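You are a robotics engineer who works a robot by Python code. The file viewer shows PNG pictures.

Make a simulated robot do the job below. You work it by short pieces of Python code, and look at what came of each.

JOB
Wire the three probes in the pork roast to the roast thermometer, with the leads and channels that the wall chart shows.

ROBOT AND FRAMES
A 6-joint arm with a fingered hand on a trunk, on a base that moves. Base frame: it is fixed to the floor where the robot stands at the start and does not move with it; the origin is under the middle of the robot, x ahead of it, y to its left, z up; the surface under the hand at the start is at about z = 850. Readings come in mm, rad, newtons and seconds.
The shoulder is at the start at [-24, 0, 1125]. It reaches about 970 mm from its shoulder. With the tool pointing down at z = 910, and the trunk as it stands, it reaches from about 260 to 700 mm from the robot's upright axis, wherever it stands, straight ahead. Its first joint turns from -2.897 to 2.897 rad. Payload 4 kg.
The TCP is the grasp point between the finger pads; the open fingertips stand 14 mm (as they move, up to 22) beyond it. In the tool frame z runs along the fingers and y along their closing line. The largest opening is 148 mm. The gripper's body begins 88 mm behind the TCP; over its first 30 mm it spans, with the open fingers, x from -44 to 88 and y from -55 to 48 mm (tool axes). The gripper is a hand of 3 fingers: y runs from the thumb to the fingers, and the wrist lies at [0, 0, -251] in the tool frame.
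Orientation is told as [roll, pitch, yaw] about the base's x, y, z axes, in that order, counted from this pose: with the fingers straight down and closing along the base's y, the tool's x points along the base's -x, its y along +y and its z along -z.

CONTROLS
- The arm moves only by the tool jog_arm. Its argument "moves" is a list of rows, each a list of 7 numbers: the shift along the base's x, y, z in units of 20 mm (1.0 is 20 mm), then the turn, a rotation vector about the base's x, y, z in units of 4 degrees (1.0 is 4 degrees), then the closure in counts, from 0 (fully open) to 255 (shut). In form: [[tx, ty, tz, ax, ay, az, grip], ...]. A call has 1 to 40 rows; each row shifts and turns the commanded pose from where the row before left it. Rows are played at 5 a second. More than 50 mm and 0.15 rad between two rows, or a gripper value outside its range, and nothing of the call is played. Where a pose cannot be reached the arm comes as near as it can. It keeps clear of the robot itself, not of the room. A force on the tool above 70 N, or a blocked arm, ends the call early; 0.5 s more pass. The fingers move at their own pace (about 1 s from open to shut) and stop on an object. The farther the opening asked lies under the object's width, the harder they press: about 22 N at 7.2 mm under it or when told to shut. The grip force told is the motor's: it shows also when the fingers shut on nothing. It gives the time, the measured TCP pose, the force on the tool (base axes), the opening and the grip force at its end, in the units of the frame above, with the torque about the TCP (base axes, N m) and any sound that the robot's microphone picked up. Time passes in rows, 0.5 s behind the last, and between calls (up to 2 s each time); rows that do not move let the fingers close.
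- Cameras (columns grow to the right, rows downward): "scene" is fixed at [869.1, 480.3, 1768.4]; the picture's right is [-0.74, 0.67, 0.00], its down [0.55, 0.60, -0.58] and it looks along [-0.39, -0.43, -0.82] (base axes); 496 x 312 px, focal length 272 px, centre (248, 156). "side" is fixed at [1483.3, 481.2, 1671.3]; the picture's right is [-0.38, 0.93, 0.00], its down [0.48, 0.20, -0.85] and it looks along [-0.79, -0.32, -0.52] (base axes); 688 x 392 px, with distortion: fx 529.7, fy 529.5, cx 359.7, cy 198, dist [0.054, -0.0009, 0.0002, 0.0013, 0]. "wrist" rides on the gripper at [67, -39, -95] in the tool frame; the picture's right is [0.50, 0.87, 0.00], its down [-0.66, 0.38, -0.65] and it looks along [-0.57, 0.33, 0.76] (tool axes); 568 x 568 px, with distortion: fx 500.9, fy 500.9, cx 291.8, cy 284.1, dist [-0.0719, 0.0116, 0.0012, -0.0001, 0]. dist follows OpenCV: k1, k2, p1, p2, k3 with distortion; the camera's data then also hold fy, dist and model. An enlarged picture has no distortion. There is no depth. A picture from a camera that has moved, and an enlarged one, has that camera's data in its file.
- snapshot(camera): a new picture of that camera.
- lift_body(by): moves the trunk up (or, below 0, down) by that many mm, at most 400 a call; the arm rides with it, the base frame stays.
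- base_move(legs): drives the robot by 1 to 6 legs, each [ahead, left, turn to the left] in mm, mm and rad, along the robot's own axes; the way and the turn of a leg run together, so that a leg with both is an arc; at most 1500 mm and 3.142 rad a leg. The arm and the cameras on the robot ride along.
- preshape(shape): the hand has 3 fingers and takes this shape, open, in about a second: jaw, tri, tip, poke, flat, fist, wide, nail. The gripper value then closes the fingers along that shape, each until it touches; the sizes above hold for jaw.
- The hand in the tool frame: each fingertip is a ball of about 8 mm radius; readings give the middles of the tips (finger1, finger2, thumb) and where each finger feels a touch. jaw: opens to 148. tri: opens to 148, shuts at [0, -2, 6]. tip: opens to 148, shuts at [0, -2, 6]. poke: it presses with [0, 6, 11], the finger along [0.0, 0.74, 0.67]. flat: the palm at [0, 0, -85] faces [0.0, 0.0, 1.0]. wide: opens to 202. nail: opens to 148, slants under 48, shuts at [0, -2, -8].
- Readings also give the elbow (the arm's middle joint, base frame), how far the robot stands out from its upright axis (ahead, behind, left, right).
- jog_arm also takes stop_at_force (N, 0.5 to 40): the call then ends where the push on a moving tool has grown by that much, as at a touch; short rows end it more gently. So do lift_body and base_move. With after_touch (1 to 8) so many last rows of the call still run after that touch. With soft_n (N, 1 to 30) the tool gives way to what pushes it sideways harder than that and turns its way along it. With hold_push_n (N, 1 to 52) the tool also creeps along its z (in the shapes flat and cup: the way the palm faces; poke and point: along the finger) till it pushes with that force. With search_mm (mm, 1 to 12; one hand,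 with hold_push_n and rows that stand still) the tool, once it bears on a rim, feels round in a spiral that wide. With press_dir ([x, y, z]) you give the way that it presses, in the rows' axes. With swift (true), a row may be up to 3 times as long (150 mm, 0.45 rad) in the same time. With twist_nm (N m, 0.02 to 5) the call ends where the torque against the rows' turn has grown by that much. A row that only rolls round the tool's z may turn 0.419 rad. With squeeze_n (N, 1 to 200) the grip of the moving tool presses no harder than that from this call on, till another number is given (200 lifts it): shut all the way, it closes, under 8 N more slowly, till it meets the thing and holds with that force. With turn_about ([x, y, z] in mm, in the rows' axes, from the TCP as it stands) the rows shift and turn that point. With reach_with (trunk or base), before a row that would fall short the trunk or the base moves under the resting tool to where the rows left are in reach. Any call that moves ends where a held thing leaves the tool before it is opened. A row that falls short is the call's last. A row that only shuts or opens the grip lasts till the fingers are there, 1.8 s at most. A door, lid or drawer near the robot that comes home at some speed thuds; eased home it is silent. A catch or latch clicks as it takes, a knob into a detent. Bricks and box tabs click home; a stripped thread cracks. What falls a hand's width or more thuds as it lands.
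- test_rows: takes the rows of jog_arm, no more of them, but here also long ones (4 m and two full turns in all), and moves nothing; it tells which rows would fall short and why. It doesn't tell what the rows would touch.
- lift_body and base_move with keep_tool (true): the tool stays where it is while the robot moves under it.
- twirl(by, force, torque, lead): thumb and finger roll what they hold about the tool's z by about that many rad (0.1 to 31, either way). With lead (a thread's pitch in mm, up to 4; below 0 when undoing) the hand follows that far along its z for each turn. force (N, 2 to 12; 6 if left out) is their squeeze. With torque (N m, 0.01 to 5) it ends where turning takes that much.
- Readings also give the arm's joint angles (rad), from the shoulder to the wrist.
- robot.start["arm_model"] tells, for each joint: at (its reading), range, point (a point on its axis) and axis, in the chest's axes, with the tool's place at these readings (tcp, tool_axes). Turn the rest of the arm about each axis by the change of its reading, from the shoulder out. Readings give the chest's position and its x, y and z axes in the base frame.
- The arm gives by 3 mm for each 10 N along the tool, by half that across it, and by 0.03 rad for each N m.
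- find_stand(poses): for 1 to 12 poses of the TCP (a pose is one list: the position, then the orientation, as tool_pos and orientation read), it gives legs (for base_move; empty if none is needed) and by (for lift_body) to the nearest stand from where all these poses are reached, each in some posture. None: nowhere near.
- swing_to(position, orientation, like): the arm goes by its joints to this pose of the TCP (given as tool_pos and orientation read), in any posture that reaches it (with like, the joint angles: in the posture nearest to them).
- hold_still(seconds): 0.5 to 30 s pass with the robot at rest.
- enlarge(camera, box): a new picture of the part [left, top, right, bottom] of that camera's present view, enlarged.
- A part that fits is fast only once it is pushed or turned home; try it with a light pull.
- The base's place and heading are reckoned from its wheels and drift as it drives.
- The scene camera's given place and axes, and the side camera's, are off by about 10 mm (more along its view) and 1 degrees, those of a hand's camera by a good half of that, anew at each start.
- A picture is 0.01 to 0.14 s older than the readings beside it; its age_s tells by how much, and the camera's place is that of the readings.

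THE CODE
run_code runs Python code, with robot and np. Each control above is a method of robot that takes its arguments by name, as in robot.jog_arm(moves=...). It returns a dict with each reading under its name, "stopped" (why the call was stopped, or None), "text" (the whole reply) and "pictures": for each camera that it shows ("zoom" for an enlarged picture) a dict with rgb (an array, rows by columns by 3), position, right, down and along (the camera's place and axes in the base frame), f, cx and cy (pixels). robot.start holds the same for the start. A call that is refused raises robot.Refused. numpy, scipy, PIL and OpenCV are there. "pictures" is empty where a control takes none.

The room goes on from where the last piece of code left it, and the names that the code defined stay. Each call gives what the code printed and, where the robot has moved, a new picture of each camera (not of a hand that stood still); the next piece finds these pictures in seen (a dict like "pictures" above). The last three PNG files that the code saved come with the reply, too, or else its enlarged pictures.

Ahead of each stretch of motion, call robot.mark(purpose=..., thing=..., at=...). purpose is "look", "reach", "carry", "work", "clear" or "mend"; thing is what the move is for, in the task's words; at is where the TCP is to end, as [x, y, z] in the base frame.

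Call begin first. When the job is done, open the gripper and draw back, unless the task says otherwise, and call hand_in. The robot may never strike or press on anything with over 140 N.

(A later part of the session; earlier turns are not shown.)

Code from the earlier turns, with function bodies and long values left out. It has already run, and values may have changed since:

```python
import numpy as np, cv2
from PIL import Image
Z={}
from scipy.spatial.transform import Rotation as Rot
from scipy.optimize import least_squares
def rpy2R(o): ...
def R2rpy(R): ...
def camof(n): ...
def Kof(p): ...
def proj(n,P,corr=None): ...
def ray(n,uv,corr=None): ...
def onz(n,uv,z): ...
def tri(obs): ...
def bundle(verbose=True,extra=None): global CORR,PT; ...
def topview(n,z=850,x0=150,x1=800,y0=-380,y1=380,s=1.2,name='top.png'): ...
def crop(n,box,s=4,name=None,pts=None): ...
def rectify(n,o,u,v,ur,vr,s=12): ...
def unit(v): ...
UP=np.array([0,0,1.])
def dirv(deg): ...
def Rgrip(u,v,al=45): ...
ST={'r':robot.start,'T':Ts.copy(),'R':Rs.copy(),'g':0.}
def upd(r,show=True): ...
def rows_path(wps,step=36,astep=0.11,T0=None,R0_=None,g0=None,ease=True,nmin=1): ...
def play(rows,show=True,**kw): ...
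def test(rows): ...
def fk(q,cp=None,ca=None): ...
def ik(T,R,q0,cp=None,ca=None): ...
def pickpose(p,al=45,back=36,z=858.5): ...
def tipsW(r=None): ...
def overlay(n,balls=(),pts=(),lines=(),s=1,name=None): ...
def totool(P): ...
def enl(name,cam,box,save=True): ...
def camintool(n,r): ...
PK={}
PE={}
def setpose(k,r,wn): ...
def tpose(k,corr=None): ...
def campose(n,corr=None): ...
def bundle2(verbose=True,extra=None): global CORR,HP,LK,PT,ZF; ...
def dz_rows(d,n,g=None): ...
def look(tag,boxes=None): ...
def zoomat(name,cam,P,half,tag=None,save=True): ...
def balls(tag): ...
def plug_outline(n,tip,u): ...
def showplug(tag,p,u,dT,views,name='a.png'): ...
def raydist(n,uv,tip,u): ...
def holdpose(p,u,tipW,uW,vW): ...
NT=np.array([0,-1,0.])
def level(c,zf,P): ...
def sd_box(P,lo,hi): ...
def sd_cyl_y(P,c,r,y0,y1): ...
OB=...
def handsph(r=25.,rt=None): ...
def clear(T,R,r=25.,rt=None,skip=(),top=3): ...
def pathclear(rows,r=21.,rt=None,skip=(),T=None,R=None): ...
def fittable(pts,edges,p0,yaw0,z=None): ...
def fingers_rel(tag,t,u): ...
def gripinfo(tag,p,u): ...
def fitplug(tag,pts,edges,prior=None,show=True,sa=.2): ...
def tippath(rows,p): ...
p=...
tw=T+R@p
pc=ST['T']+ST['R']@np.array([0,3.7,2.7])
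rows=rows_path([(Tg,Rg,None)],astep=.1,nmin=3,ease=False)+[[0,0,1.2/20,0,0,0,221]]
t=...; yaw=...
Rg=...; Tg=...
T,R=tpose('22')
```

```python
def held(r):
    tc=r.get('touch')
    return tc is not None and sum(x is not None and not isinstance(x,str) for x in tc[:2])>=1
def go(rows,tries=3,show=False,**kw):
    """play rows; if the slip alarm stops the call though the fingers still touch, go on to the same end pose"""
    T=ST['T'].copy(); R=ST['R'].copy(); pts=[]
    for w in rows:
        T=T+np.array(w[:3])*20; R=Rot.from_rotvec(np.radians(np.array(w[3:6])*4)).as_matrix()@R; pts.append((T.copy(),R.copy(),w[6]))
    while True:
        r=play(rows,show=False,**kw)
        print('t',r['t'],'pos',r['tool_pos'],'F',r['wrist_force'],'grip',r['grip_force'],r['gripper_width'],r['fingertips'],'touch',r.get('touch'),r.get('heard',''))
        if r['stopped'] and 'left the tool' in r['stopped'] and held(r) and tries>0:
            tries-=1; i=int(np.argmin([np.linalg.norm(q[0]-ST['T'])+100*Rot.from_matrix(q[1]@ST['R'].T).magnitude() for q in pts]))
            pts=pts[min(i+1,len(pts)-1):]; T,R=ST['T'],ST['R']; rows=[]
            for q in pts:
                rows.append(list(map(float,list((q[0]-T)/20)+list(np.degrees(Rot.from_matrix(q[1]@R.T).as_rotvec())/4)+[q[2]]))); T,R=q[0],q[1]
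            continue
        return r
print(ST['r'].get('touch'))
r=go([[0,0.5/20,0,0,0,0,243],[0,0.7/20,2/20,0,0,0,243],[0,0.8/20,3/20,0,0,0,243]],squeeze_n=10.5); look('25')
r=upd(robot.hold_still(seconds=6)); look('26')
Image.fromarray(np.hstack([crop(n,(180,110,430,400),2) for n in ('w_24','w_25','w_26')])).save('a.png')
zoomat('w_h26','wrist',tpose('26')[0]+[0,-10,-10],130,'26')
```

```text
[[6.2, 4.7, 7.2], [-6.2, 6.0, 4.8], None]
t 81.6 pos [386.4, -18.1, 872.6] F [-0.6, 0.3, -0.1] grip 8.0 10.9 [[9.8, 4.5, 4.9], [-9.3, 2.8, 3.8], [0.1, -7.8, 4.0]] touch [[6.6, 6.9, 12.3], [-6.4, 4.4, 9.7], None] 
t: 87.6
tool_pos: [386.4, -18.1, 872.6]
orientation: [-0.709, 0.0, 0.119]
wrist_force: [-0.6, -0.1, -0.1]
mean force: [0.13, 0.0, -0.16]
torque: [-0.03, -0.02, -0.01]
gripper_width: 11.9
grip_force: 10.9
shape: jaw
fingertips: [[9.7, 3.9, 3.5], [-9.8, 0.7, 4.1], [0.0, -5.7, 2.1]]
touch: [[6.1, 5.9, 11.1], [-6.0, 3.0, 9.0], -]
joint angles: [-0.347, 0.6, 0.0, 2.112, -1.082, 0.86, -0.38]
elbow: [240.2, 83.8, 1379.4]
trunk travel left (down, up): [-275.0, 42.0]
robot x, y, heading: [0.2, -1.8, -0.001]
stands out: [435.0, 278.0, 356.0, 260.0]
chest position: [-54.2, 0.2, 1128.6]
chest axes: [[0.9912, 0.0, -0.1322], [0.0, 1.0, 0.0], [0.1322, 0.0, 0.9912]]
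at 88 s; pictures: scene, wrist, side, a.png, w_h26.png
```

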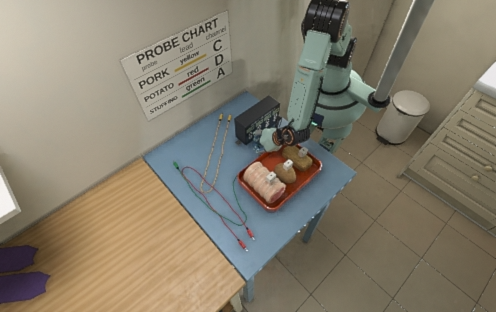

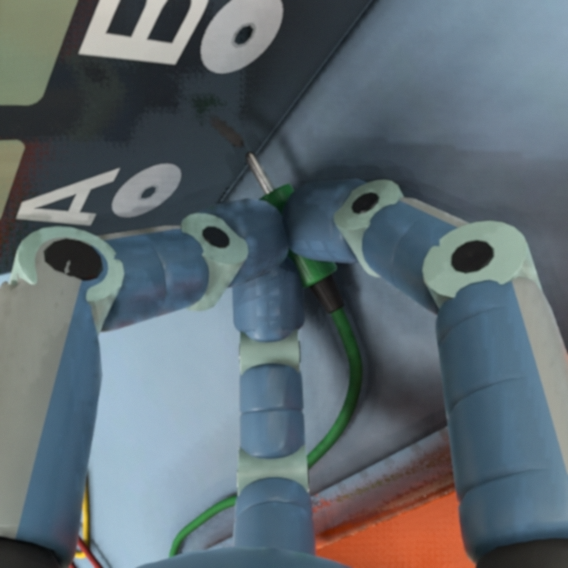

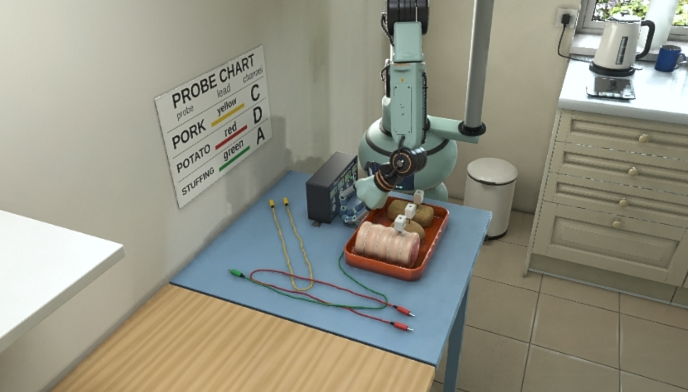

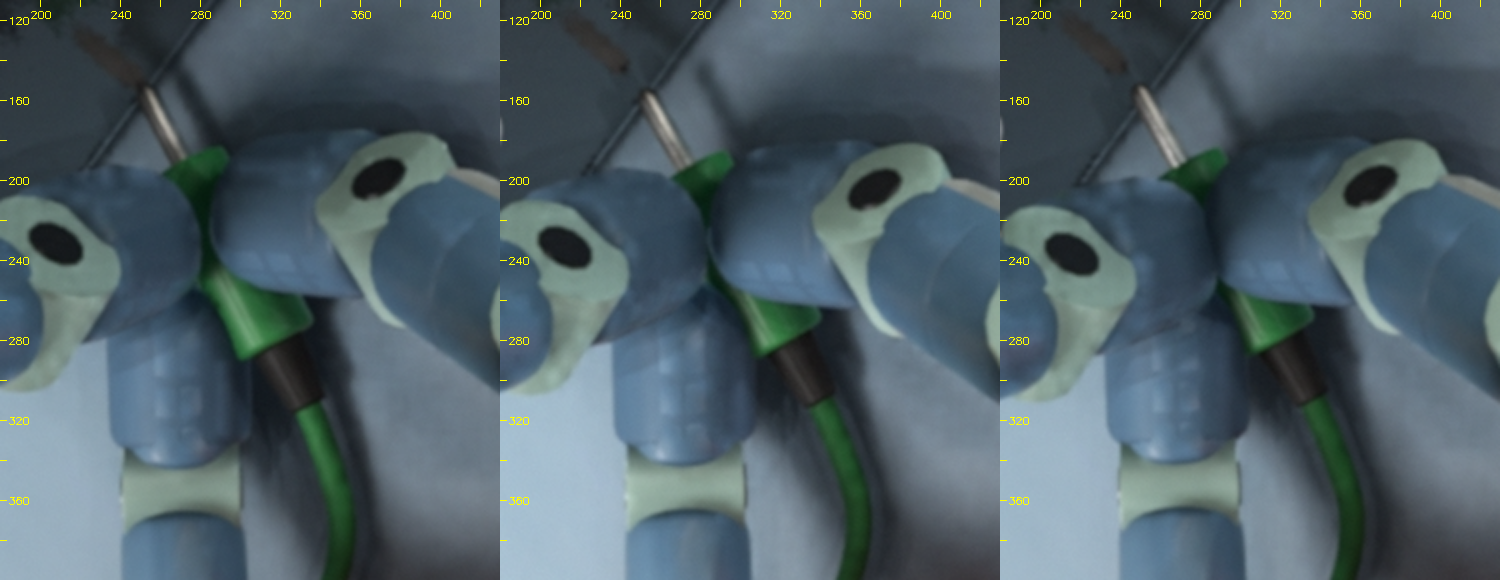

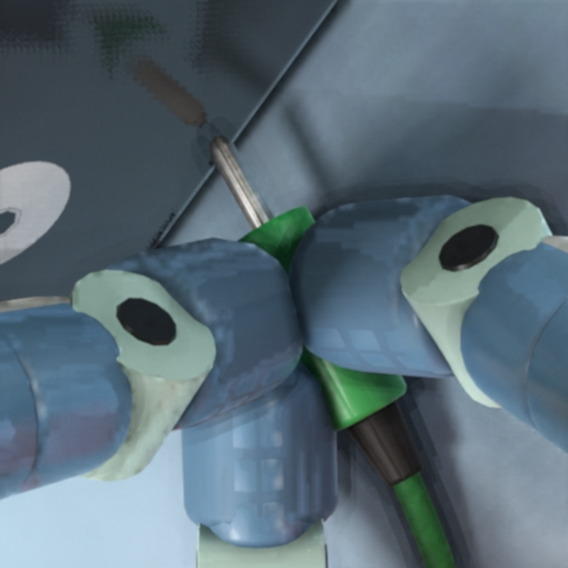

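```python
p,u,dT=fitplug('26',[('w_h26',(217,139),0),('w_h26',(407,479),51.5)],[('w_h26',(335,420),6),('w_h26',(402,377),6),('w_h26',(236,190),1.75),('w_h26',(251,183),1.75)],prior=(np.array([8,-15,27.]),unit([.3,-.73,.62])),sa=.06)
T,R=tpose('26'); gripinfo('26',p,u); tw=T+R@p; uw=R@u; print(tw,T+R@(p-42*u),np.degrees(np.arctan2(uw[1],uw[0])))
def holdpose(p,u,tipW,uW,vW):
    vt=unit(np.cross([1,0,0.],u))
    if vt[1]>0: vt=-vt
    A=np.array([u,vt,np.cross(u,vt)]).T
    uW=unit(uW); vW=unit(vW-uW*(uW@vW)); B=np.array([uW,vW,np.cross(uW,vW)]).T
    R=B@A.T; return np.array(tipW,float)-R@p,R
ST['T'],ST['R']=T,R
Tg,Rg=holdpose(p,u,PT['A']-NT*6,NT,UP); print(Tg,R2rpy(Rg),clear(Tg,Rg,11,6))
print('at home',clear(Tg+NT*20,Rg,11,6))
rows=rows_path([(T+[2,3,20],None,None),(Tg,Rg,None)],step=12,astep=.09)
print(len(rows),pathclear(rows,11,6)); tippath(rows,p); test(rows)
```

```text
tip [  9.6 -16.1  26.9] u [ 0.335 -0.765  0.55 ] alpha 54.3 side 19.6 dT [0. 0. 0.] cost 30.8 sd [0.6 0.3 1.1] [1.8 2.6]
  back 28.1 up 7.3 side 10.2
  back 31.9 up 8.7 side -9.2
  back 24.8 up 14.1 side -1.3
[380.61525398 -49.0055368  861.47867675] [389.90939325  -8.18490611 858.1178606 ] -102.82658387385204
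[393.89525652 -15.10513894 902.4783875 ] [-0.62392416  0.          0.34203048] [(17.6, 'therm', 'tmid'), (19.9, 'tray', 'f2mid'), (43.8, 'pork', 'f2mid')]
at home [(-2.4, 'therm', 'tmid'), (31.7, 'tray', 'f2mid'), (50.1, 'tab', 'tdist')]
clearance [(2.8, 'tray', 'f2prox', 0), (5.6, 'tray', 'f2mid', 1), (11.3, 'tray', 'f2mid', 2), (15.4, 'tray', 'f2mid', 3), (18.6, 'tray', 'f2mid', 4), (18.1, 'therm', 'tmid', 5), (17.6, 'therm', 'tmid', 6)]
7 (1.5, 'tray', 'f2prox', 0)
tip [(3.0, 'therm'), (5.0, 'therm'), (5.0, 'therm'), (6.0, 'therm'), (6.0, 'therm'), (6.0, 'therm'), (6.0, 'therm')]
every row is in reach
fingertips at the last pose, as now bent (base frame): [[384.0, -18.0, 897.0], [404.0, -13.0, 899.0], [396.0, -21.0, 905.0]]
at 88 s; pictures: scene, wrist, side
```

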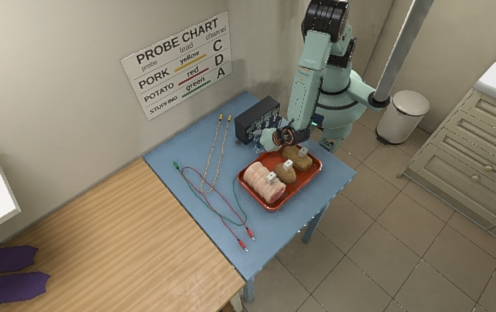

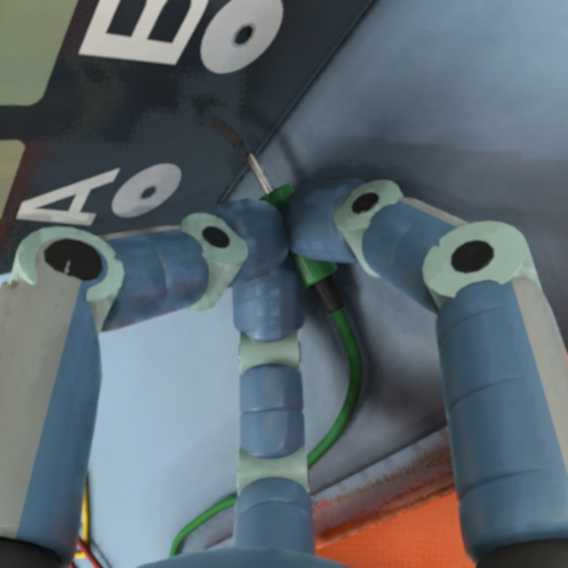

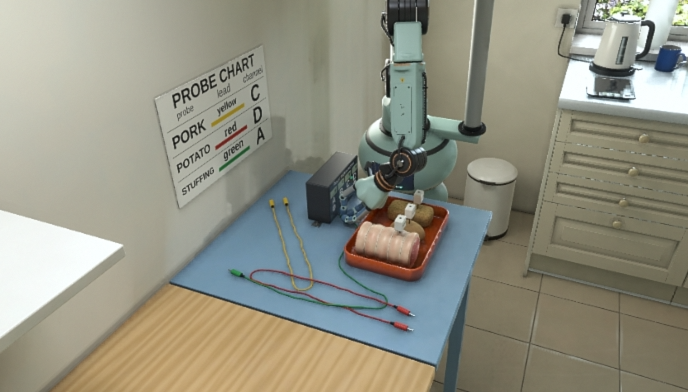

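```python
u=unit([0.31,-0.745,0.59])
Tg,Rg=holdpose(p,u,PT['A']-NT*6,NT,UP)
rows=rows_path([(T+[2,3.5,20],None,None),(Tg,Rg,None)],step=12,astep=.09)
robot.mark(purpose='carry',thing='green lead, first plug to channel A',at=list(map(float,Tg)))
r=go(rows); look('27')
zoomat('w_h27','wrist',PT['A']+[0,26,0],125,'27'); zoomat('sd_h27','side',PT['A']+[0,25,5],28,'27')
crop('sd_h27',(260,140,440,280),5,'b.png');
```

```text
t 89.2 pos [394.7, -13.9, 901.4] F [-0.7, -1.0, 0.1] grip 9.8 11.9 [[9.7, 3.9, 3.5], [-9.8, 0.7, 4.1], [0.0, -5.7, 2.1]] touch [[5.3, 5.2, 10.4], [-5.5, 2.2, 10.3], None]
at 89 s; pictures: scene, wrist, side, w_h27.png, sd_h27.png, b.png
```

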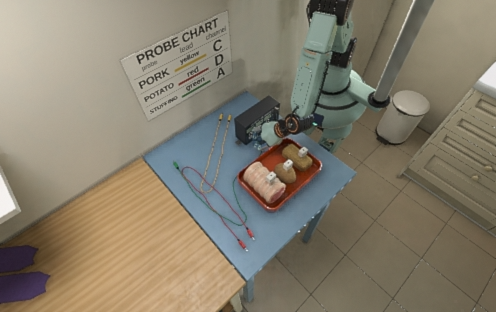

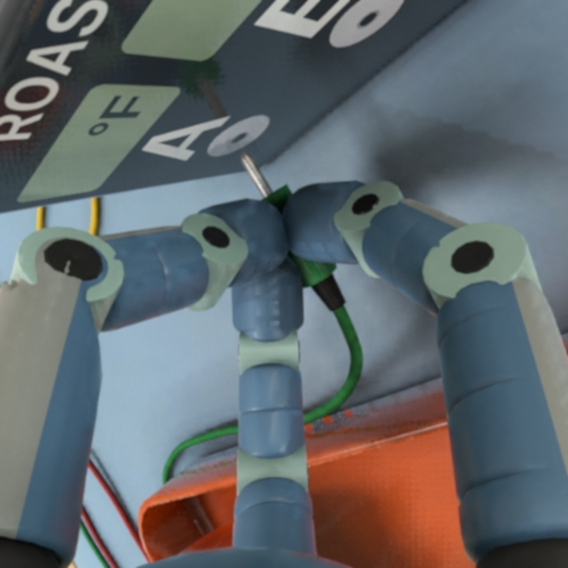

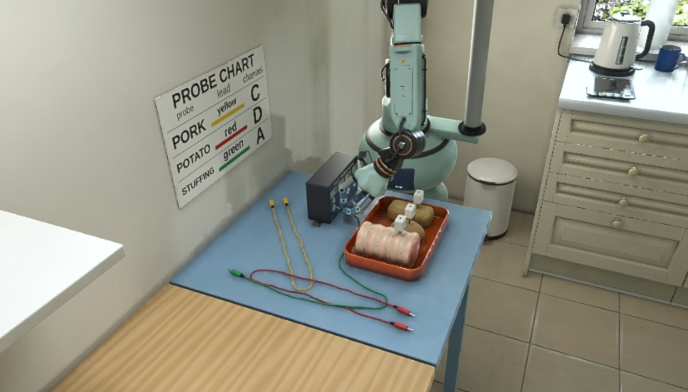

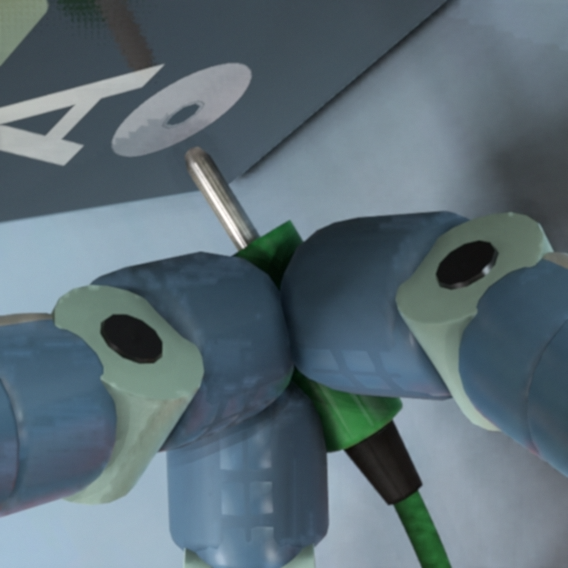

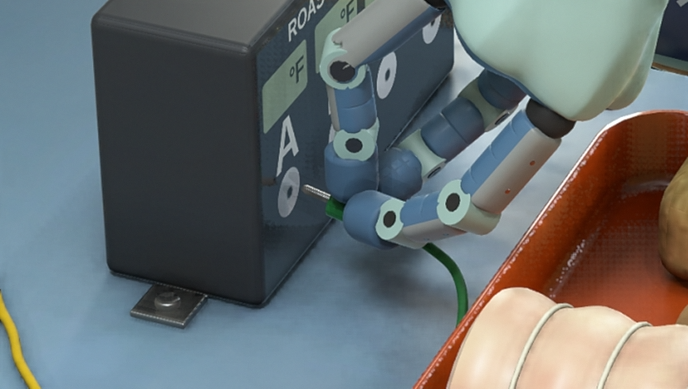

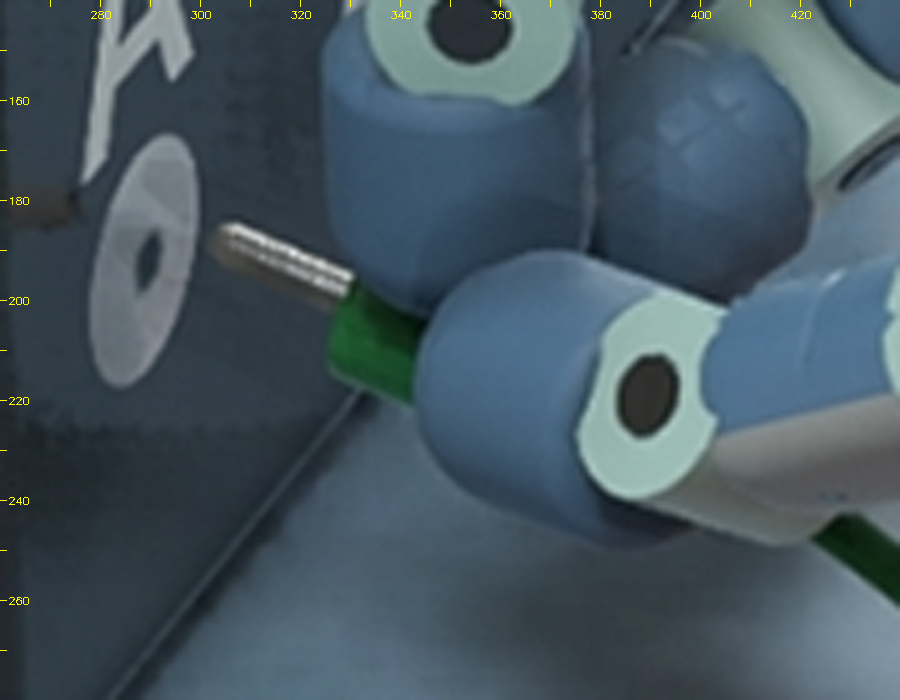

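```python
def anchor(tag,key,views):
    """shift this rest pose so that the wrist picture agrees with the known socket; report the fixed cameras' residuals"""
    for n,uv in views:
        if n in PK:
            o,d=ray(n,uv); e=(PT[key]-o)-d*((PT[key]-o)@d); PE[tag][:3]+=e; print('pose shift',e.round(1))
    for n,uv in views:
        if n not in PK:
            e=np.array(uv)-proj(n,PT[key]); Z[n]['cx']+=e[0]; Z[n]['cy']+=e[1]; print(n,'residual px',e.round(1))
anchor('27','A',[('w_h27',(183.5,114)),('sd_h27',(289.5,192))])
p,u,dT=fitplug('27',[('w_h27',(193,149),0),('w_h27',(407,496),51.5),('sd_h27',(302,188),0)],
 [('w_h27',(329,440),6),('w_h27',(400,405),6),('w_h27',(213,208),1.75),('w_h27',(231,199),1.75),('sd_h27',(320,190.0),1.75),('sd_h27',(318,198.6),1.75),('sd_h27',(338,219.3),6)],prior=(p,u))
def report(tag,key,p,u,axis):
    T,R=tpose(tag); tw=T+R@p; uw=R@u
    print('tip - socket',(tw-PT[key]).round(1),'axis',uw.round(3),'off by',np.degrees(np.arccos(uw@axis)).round(1))
report('27','A',p,u,NT); gripinfo('27',p,u)
showplug('27',p,u,dT,[('w_h27',1),('sd_h27',2.5)])
```

```text
pose shift [-0.4 -0.2 -0.2]
sd_h27 residual px [ 1.1 -0.3]
tip [  9.8 -17.9  24.1] u [ 0.354 -0.82   0.45 ] alpha 61.2 side 20.7 dT [ 0.2 -0.2 -0.1] cost 33.4 sd [0.3 0.2 0.6] [0.7 1.1]
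tip - socket [-0.5  5.8  3.3] axis [-0.05  -0.986  0.159] off by 9.6
  back 27.2 up 7.5 side 10.2
  back 31.2 up 8.6 side -9.1
  back 23.4 up 13.4 side -1.6
at 89 s; pictures: a.png
```

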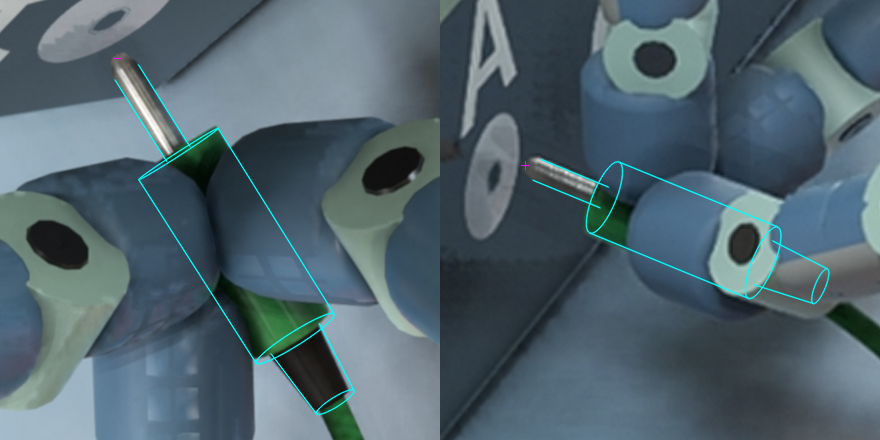

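```python
ST['T'],ST['R']=tpose('27')
robot.mark(purpose='work',thing='green plug into channel A',at=list(map(float,ST['T']+[0,-20,1])))
r=go(dz_rows([0.5,-3.8,-3.1],2)+dz_rows([0,-5.5,0.4],3),stop_at_force=3)
look('28'); zoomat('sd_h28','side',PT['A']+[0,25,5],28,'28')
if not r['stopped'] and r['wrist_force'][1]<2:
    r=go(dz_rows([-0.8,-5,3.4],3)+dz_rows([-0.4,-6.5,0.8],4),stop_at_force=7)
    print(r['stopped'])
    look('29'); zoomat('sd_h29','side',PT['A']+[0,25,5],28,'29'); zoomat('w_h29','wrist',PT['A']+[0,15,0],125,'29')
```

```text
STOPPED stopped in row 5: the held thing left the tool; the commanded pose is now the measured one
t 90.9 pos [395.2, -23.0, 898.1] F [-0.3, 0.3, -0.4] grip 10.2 11.8 [[8.3, 4.2, 3.7], [-9.8, 0.7, 4.1], [0.0, -5.7, 2.1]] touch [[5.2, 5.9, 10.5], [-6.4, 3.7, 9.1], None] 
t 91.5 pos [394.9, -23.1, 898.1] F [1.6, 1.6, -0.5] grip 10.2 11.8 [[8.3, 4.2, 3.7], [-9.8, 0.7, 4.1], [0.0, -5.7, 2.1]] touch [[4.5, 6.1, 11.0], [-5.5, 3.2, 9.3], None] 
t 93.4 pos [393.5, -32.8, 904.1] F [0.2, 5.6, 2.1] grip 0.0 6.2 [[10.1, 5.8, 6.3], [-11.0, 5.4, 6.6], [0.2, -9.4, 5.3]] touch [None, [-7.2, 8.3, 15.0], [5.3, -15.8, 8.0]] 
None
at 93 s; pictures: scene, wrist, side, sd_h28.png, sd_h29.png, w_h29.png
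```

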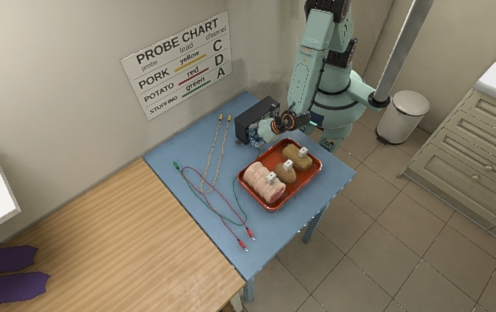

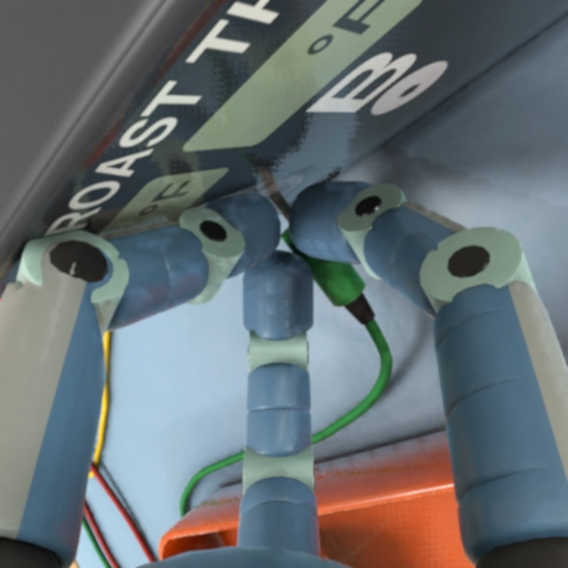

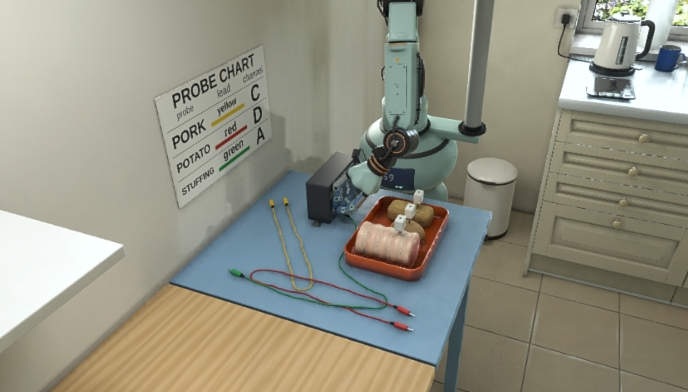

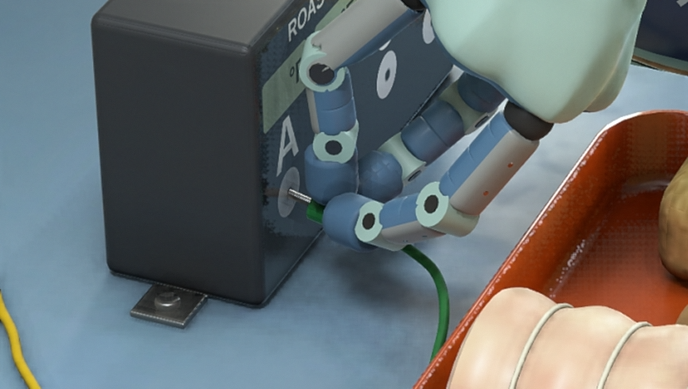

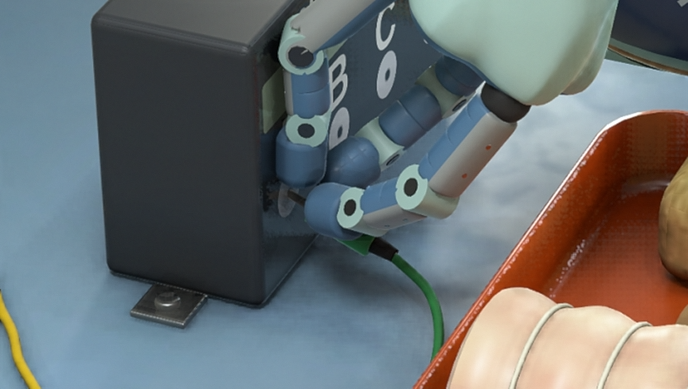

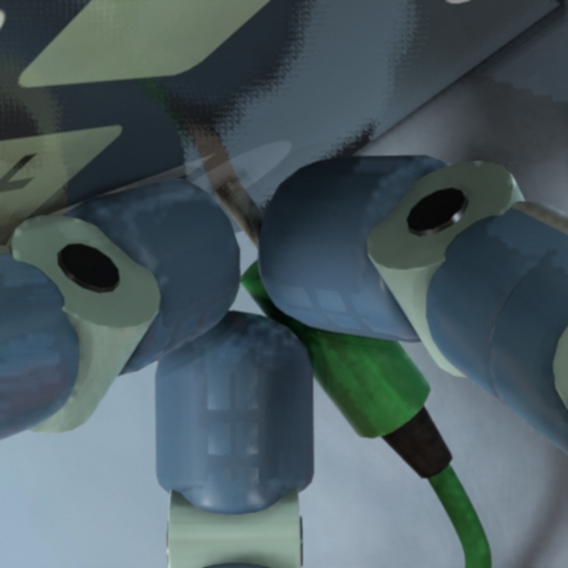

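```python
zoomat('s_h29','scene',PT['A']+[0,25,0],22)
crop('sd_h29',(260,150,440,290),5,'b.png'); crop('sd_h28',(260,150,440,290),5,'c.png')
def fitworld(pts,edges,t0,u0,extra=None):
    e1=unit(np.cross(u0,[1,0.3,0.2])); e2=np.cross(u0,e1); E=[]
    def un(x): return x[:3],unit(u0+x[3]*e1+x[4]*e2)
    def res(x):
        t,u=un(x); r=[]
        for n,uv,s in pts:
            Q=t-u*s; r+=list((proj(n,Q)-uv)*np.linalg.norm(Q-Z[n]['position'])/Z[n]['f']/.35)
        for n,uv,rad in E: r.append((raydist(n,uv,t,u)-rad)/.3)
        if extra: r+=list(extra(t,u))
        return np.array(r+list((t-t0)/10)+list(x[3:]/.5))
    s=least_squares(res,np.concatenate([t0,[0,0]])); t,u=un(s.x)
    for n,uv,rad in edges: E.append((n,uv,rad*np.sign(raydist(n,uv,t,u))))
    s=least_squares(res,s.x); t,u=un(s.x)
    print('tip',t.round(1),'u',u.round(3),'yaw',np.degrees(np.arctan2(u[1],u[0])).round(1),'pitch',np.degrees(np.arcsin(u[2])).round(1),'cost',round(s.cost,1))
    return t,u
def inhole(key,axis):
    def f(t,u):
        s=((PT[key]-t)@axis)/(u@axis); q=t+u*s-PT[key]; return list(q/.7)
    return f
t,u=fitworld([('w_h29',(440,470),51.5),('sd_h29',(395,255),51.5)],[('w_h29',(355,428),6),('w_h29',(420,370),6),('w_h29',(245,285),6)],PT['A']+NT*2,unit([0,-1,.25]),inhole('A',NT))
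print('depth',(t-PT['A'])@NT)
ims=[overlay(n,balls('29'),[t],plug_outline(n,t,u),s=s) for n,s in (('w_h29',1),('sd_h29',1.5))]
Image.fromarray(np.hstack([ims[0],ims[1][:568,250:850]])).save('a.png')
```

```text
tip [394.3 -53.3 890.6] u [-0.058 -0.945  0.322] yaw -93.5 pitch 18.8 cost 0.3
depth 1.8461423402244463
at 93 s; pictures: b.png, c.png, a.png
```

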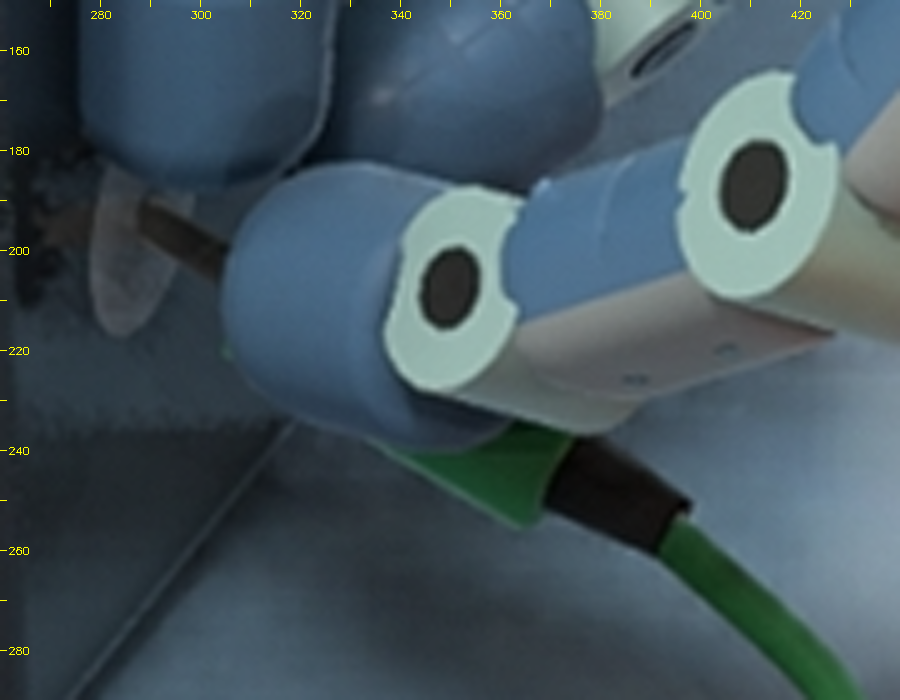

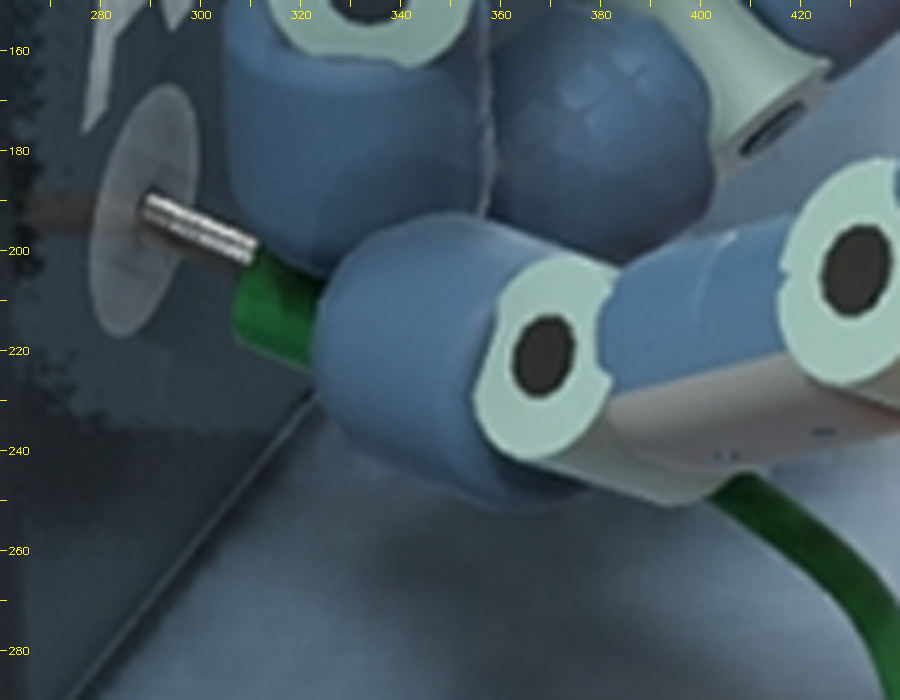

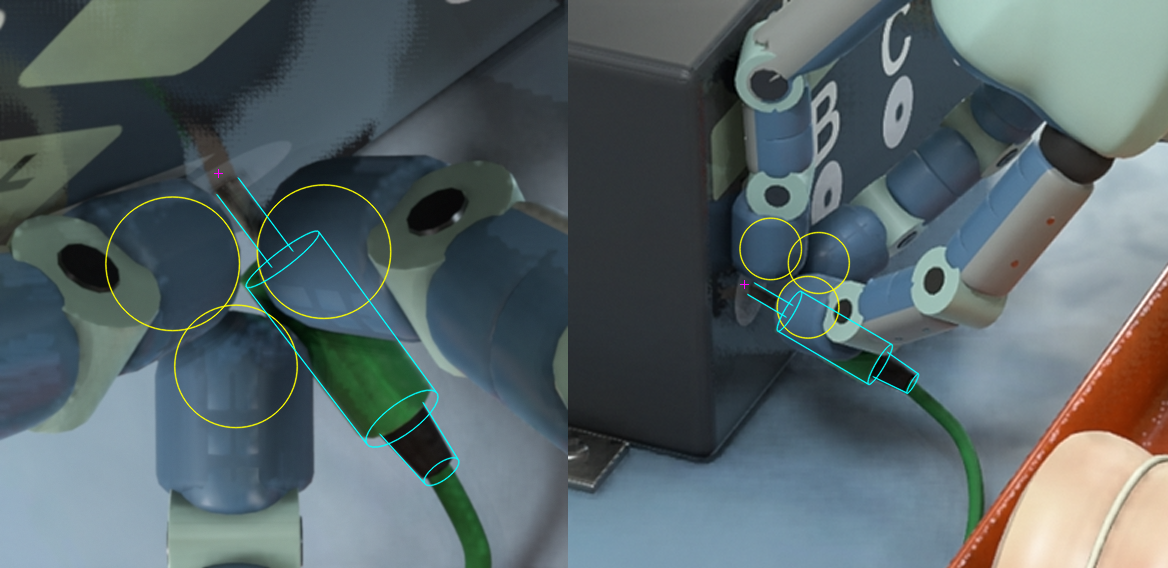

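```python
ST['T'],ST['R']=tpose('29')
robot.mark(purpose='mend',thing='green plug hanging in channel A',at=list(map(float,ST['T']+[0,12,10])))
r=go(dz_rows([0,2.5,3],2)+dz_rows([0.5,7,6],2))
look('30'); zoomat('sd_h30','side',PT['A']+[0,25,5],28,'30'); zoomat('w_h30','wrist',PT['A']+[0,25,-5],135,'30')
```

```text
t 94.7 pos [394.1, -25.5, 912.2] F [0.4, -0.4, -0.1] grip 0.1 6.6 [[10.1, 5.8, 6.3], [-8.5, 6.4, 6.3], [-0.2, -15.1, 7.9]] touch None
at 95 s; pictures: scene, wrist, side, sd_h30.png, w_h30.png
```

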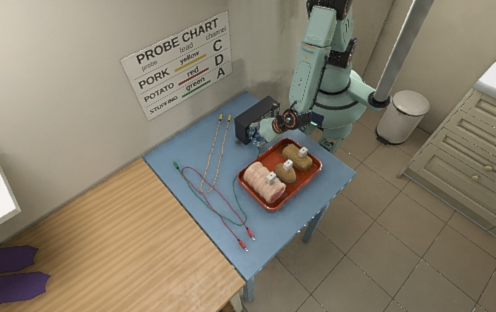

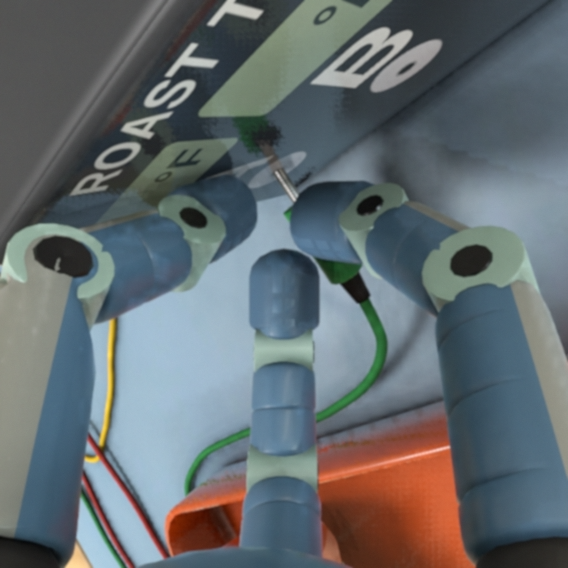

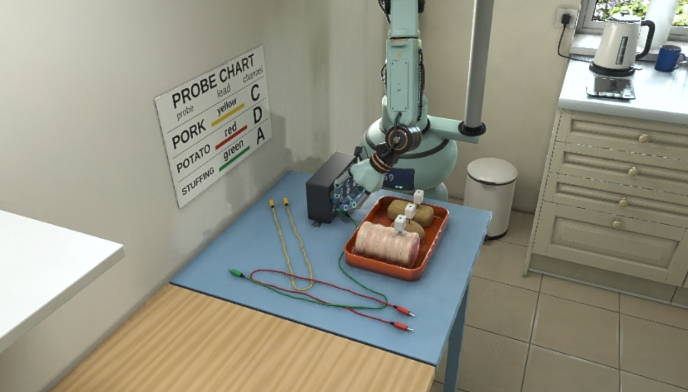

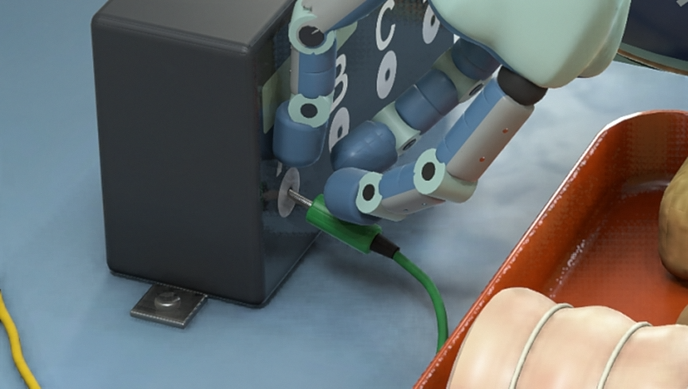

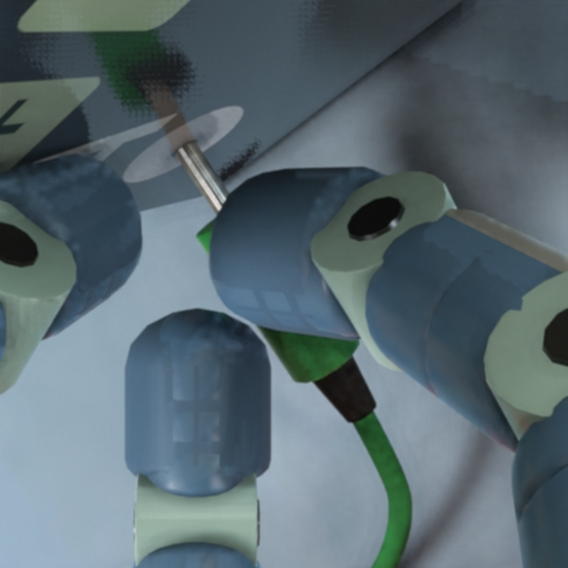

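```python
anchor('30','A',[('w_h30',(184,144))])
t,u=fitworld([('w_h30',(364,417),51.5),('sd_h30',(396,254),51.5)],[('w_h30',(292,375),6),('w_h30',(200,240),6),('sd_h30',(340,240),6),('sd_h30',(320,195.5),6)],t,u,inhole('A',NT))
def armclear(T,R,q=None,top=2):
    q,e=ik(T,R,ST['r']['joint angles'] if q is None else q); _,_,pts=fk(q); W=T-R[:,2]*251; E=pts[3]
    ax=unit(np.cross(W-pts[4],R[:,2])); a=R[:,2]; b=np.cross(ax,a)
    P=[W+ax*l+(a*np.cos(k)+b*np.sin(k))*35 for l in (-47,-25,0,25,47) for k in np.linspace(0,6.28,16)]; rad=[0]*len(P)
    for z,rr in ((150,40),(175,41),(200,38)): P.append(T-a*z); rad.append(rr)
    for s in np.linspace(.15,1,8): P.append(W+(pts[4]-W)*s); rad.append(48)
    for s in np.linspace(0,1,4): P.append(pts[4]+(E-pts[4])*s); rad.append(62)
    P=np.array(P); rad=np.array(rad)
    return sorted((round(float((f(P)-rad).min()),1),k) for k,f in OB.items())[:top],round(e,1)
_hs=handsph
def handsph(r=25.,rt=None):
    nm,C,rad=_hs(r,rt); k=[i for i,n in enumerate(nm) if n!='wrist']; return [nm[i] for i in k],C[k],rad[k]
yaw=np.degrees(np.arctan2(u[1],u[0])); v=unit(UP-u*u[2])
for al in (30,33,35,38):
    Rg=Rgrip(dirv(yaw),UP,al); c=t-u*35.5-v*1.2; Tg=c-Rg@np.array([0,9.5,5.8]); print(al,Tg.round(1),clear(Tg,Rg,19),armclear(Tg,Rg))
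```

```text
pose shift [ 0.2 -0.   0.2]
tip [394.9 -52.6 889.5] u [-0.085 -0.961  0.263] yaw -95.0 pitch 15.2 cost 3.0
30 [397.9 -18.5 890.2] [(-3.2, 'tray', 'f1prox'), (0.4, 'potato', 'palm'), (9.5, 'stuffing', 'f1prox')] ([(-9.0, 'probe_potato'), (13.3, 'potato')], np.float64(0.0))
33 [397.8 -19.1 890.2] [(-0.4, 'tray', 'f1prox'), (6.6, 'potato', 'palm'), (9.5, 'therm', 'tdist')] ([(-0.0, 'probe_potato'), (20.5, 'potato')], np.float64(0.0))
35 [397.8 -19.5 890.2] [(1.6, 'tray', 'f1prox'), (8.6, 'therm', 'tdist'), (11.0, 'potato', 'palm')] ([(6.1, 'probe_potato'), (25.3, 'potato')], np.float64(0.0))
38 [397.7 -20.  890.1] [(4.1, 'tray', 'f1mid'), (7.4, 'therm', 'tdist'), (17.7, 'potato', 'palm')] ([(15.4, 'probe_potato'), (32.5, 'potato')], np.float64(0.0))
at 95 s; pictures: none, as the robot has not moved
```

```python
ST['T'],ST['R']=tpose('30'); AL=36
Rg=Rgrip(dirv(yaw+0.5),UP,36); c=t-u*35-v*1.4; Tg=c-Rg@np.array([0,9.7,5.8])
rows=rows_path([(Tg+[0,0,24],Rg,214),(Tg+[0,0,8],Rg,214)],step=9,astep=.1)
for w in rows: w[6]=214
print(pathclear(rows,20))
robot.mark(purpose='mend',thing='green plug hanging in channel A',at=list(map(float,Tg)))
r=go(rows); look('31'); zoomat('sd_h31','side',PT['A']+[0,25,5],28,'31'); zoomat('w_h31','wrist',PT['A']+[0,28,-5],135,'31')
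overlay('w_h31',balls('31'),[t],plug_outline('w_h31',t,u),name='w_h31.png');overlay('sd_h31',balls('31'),[t],plug_outline('sd_h31',t,u),name='sd_h31.png');
```

```text
clearance [(-0.5, 'therm', 'tdist', 0), (0.9, 'therm', 'tdist', 1), (2.7, 'therm', 'tdist', 2), (4.4, 'therm', 'tdist', 3), (5.8, 'therm', 'tdist', 4), (6.9, 'therm', 'tdist', 5), (7.0, 'therm', 'tdist', 6), (7.0, 'therm', 'tdist', 7), (7.0, 'therm', 'tdist', 8)]
(-0.9, 'therm', 'tdist', 0)
t 96.9 pos [397.7, -20.9, 898.0] F [0.1, -0.3, -0.2] grip 0.0 25.3 [[17.0, 9.7, 5.9], [-17.8, 9.5, 5.5], [-0.1, -20.2, 5.6]] touch None
at 97 s; pictures: scene, wrist, side, w_h31.png, sd_h31.png
```

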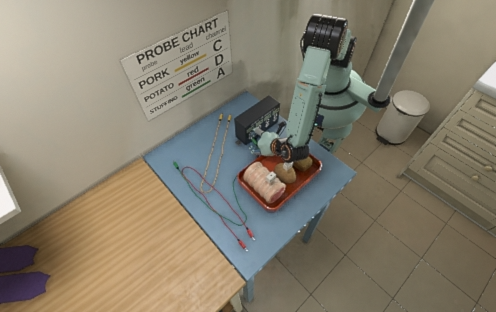

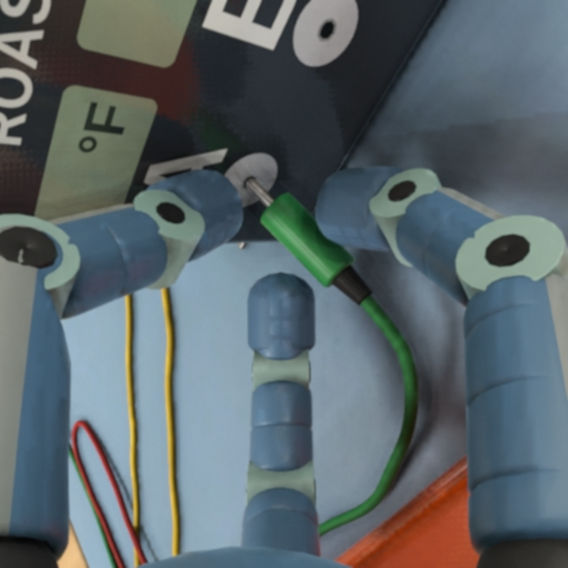

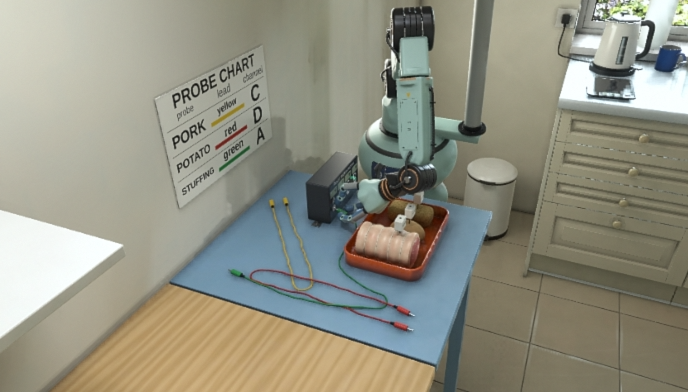

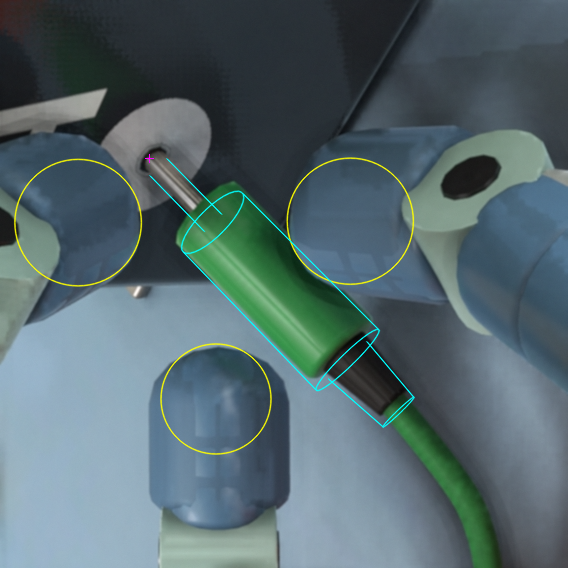

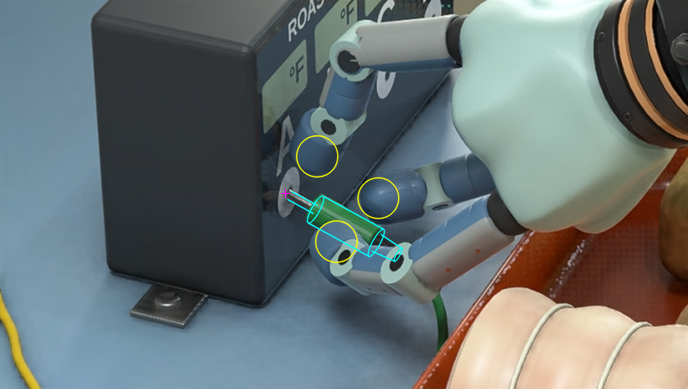

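```python
anchor('31','A',[('w_h31',(152.5,161))])
t,u=fitworld([('w_h31',(397,405),51.5),('sd_h30',(396,254),51.5),('w_h30',(364,417),51.5)],[('w_h31',(240,307),6),('w_h31',(305,372),6),('w_h31',(182,247),6),('w_h31',(260,209),6),('w_h30',(292,375),6),('w_h30',(200,240),6),('sd_h30',(340,240),6),('sd_h30',(320,195.5),6)],t,u,inhole('A',NT))
ST['T'],ST['R']=tpose('31'); v=unit(UP-u*u[2])
mid=np.mean([b[0] for b in balls('31')[:2]],0); c=t-u*35-v*1.8; d=c-mid; print(d)
r=go(dz_rows(d,3)+[[0,0,0,0,0,0,226],[0,0,0,0,0,0,240]],squeeze_n=5)
look('32'); zoomat('sd_h32','side',PT['A']+[0,25,5],28,'32'); zoomat('w_h32','wrist',PT['A']+[0,28,-5],135,'32')
```

```text
pose shift [ 0.  -0.1  0.1]
tip [394.8 -52.7 889.5] u [-0.081 -0.961  0.264] yaw -94.8 pitch 15.3 cost 5.2
[ 0.2772715   0.98767493 -8.07116702]
t 103.4 pos [397.6, -20.2, 888.9] F [-0.3, 0.1, -0.4] grip 4.6 13.1 [[9.1, 4.1, 4.1], [-9.9, 3.6, 4.0], [0.2, -10.0, 2.4]] touch [[4.7, 6.4, 12.0], [-5.5, 7.2, 12.3], None]
at 103 s; pictures: scene, wrist, side, sd_h32.png, w_h32.png
```

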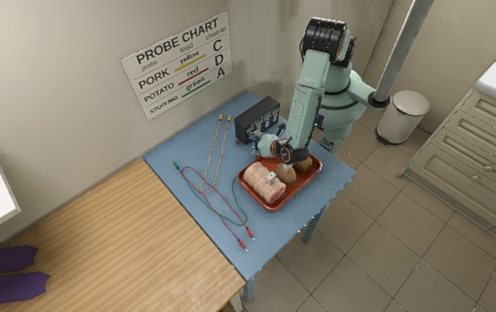

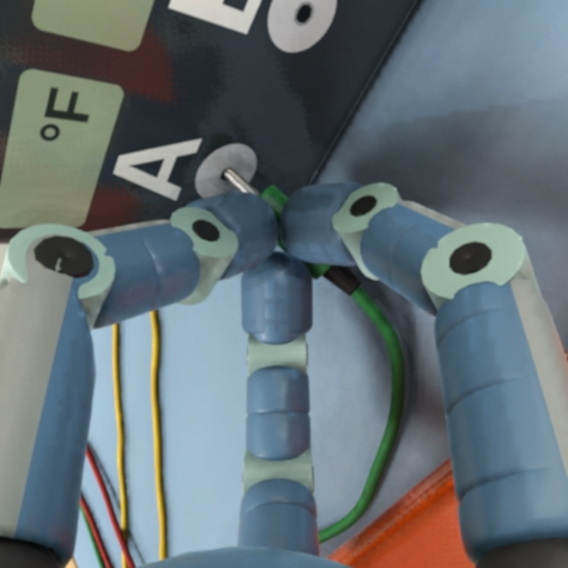

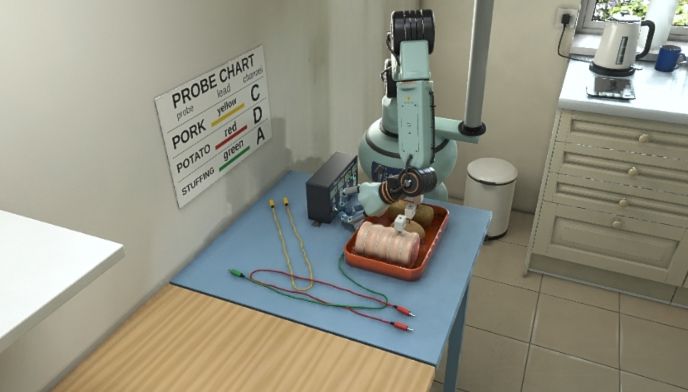

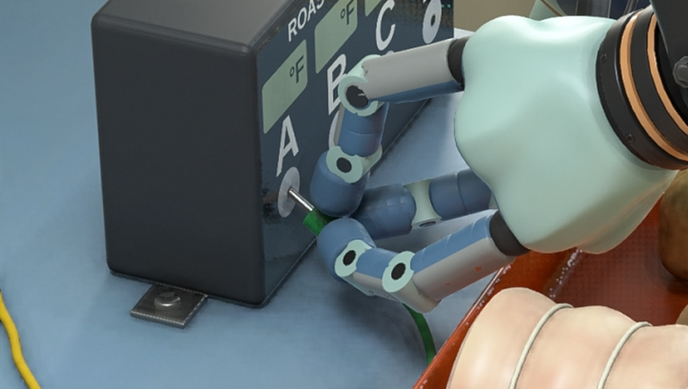

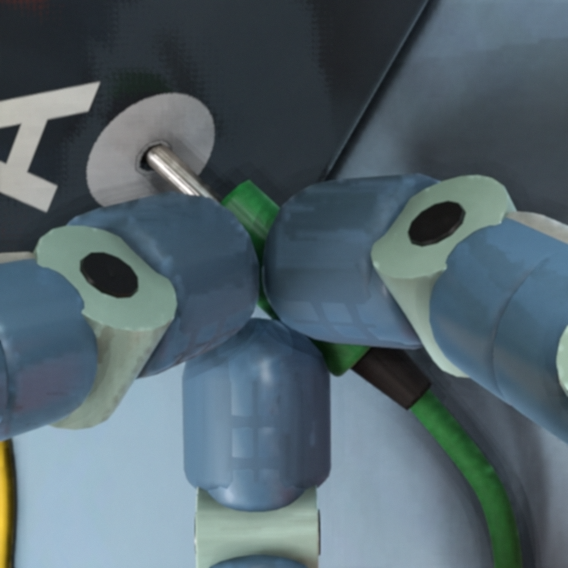

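```python
anchor('32','A',[('w_h32',(154,157))])
ST['T'],ST['R']=tpose('32'); T,R=tpose('32')
nail=np.mean(ST['r']['touch'][:2],0); pc=T+R@nail; tipw=PT['A']+NT*1.5
L=np.linalg.norm(tipw-pc); u0=unit(tipw-pc); print(pc,L,u0)
wps=[]
for f in (.33,.66,1):
    uu=unit(u0*(1-f)+NT*f); Rk=Rot.from_rotvec([0,0,np.radians(4.5*f)]).as_matrix()@R
    wps.append((tipw-uu*(L-.8*f)-Rk@nail,Rk,None))
rows=rows_path(wps,step=3,ease=False); print(len(rows))
r=go(rows,stop_at_force=4)
look('33'); zoomat('sd_h33','side',PT['A']+[0,25,5],28,'33'); zoomat('w_h33','wrist',PT['A']+[0,28,0],135,'33')
crop('sd_h33',(260,140,440,280),5,'b.png');
```

```text
pose shift [ 0.2 -0.3  0.5]
[398.42855194 -26.1889689  876.65495354] 30.14412190430308 [-0.12888451 -0.88715699  0.44310412]
5
t 104.9 pos [393.2, -15.7, 903.5] F [0.8, -0.2, 0.0] grip 0.1 9.2 [[7.4, 4.0, 4.3], [-7.6, 4.0, 3.4], [-0.4, -10.4, 4.8]] touch None
at 105 s; pictures: scene, wrist, side, sd_h33.png, w_h33.png, b.png
```

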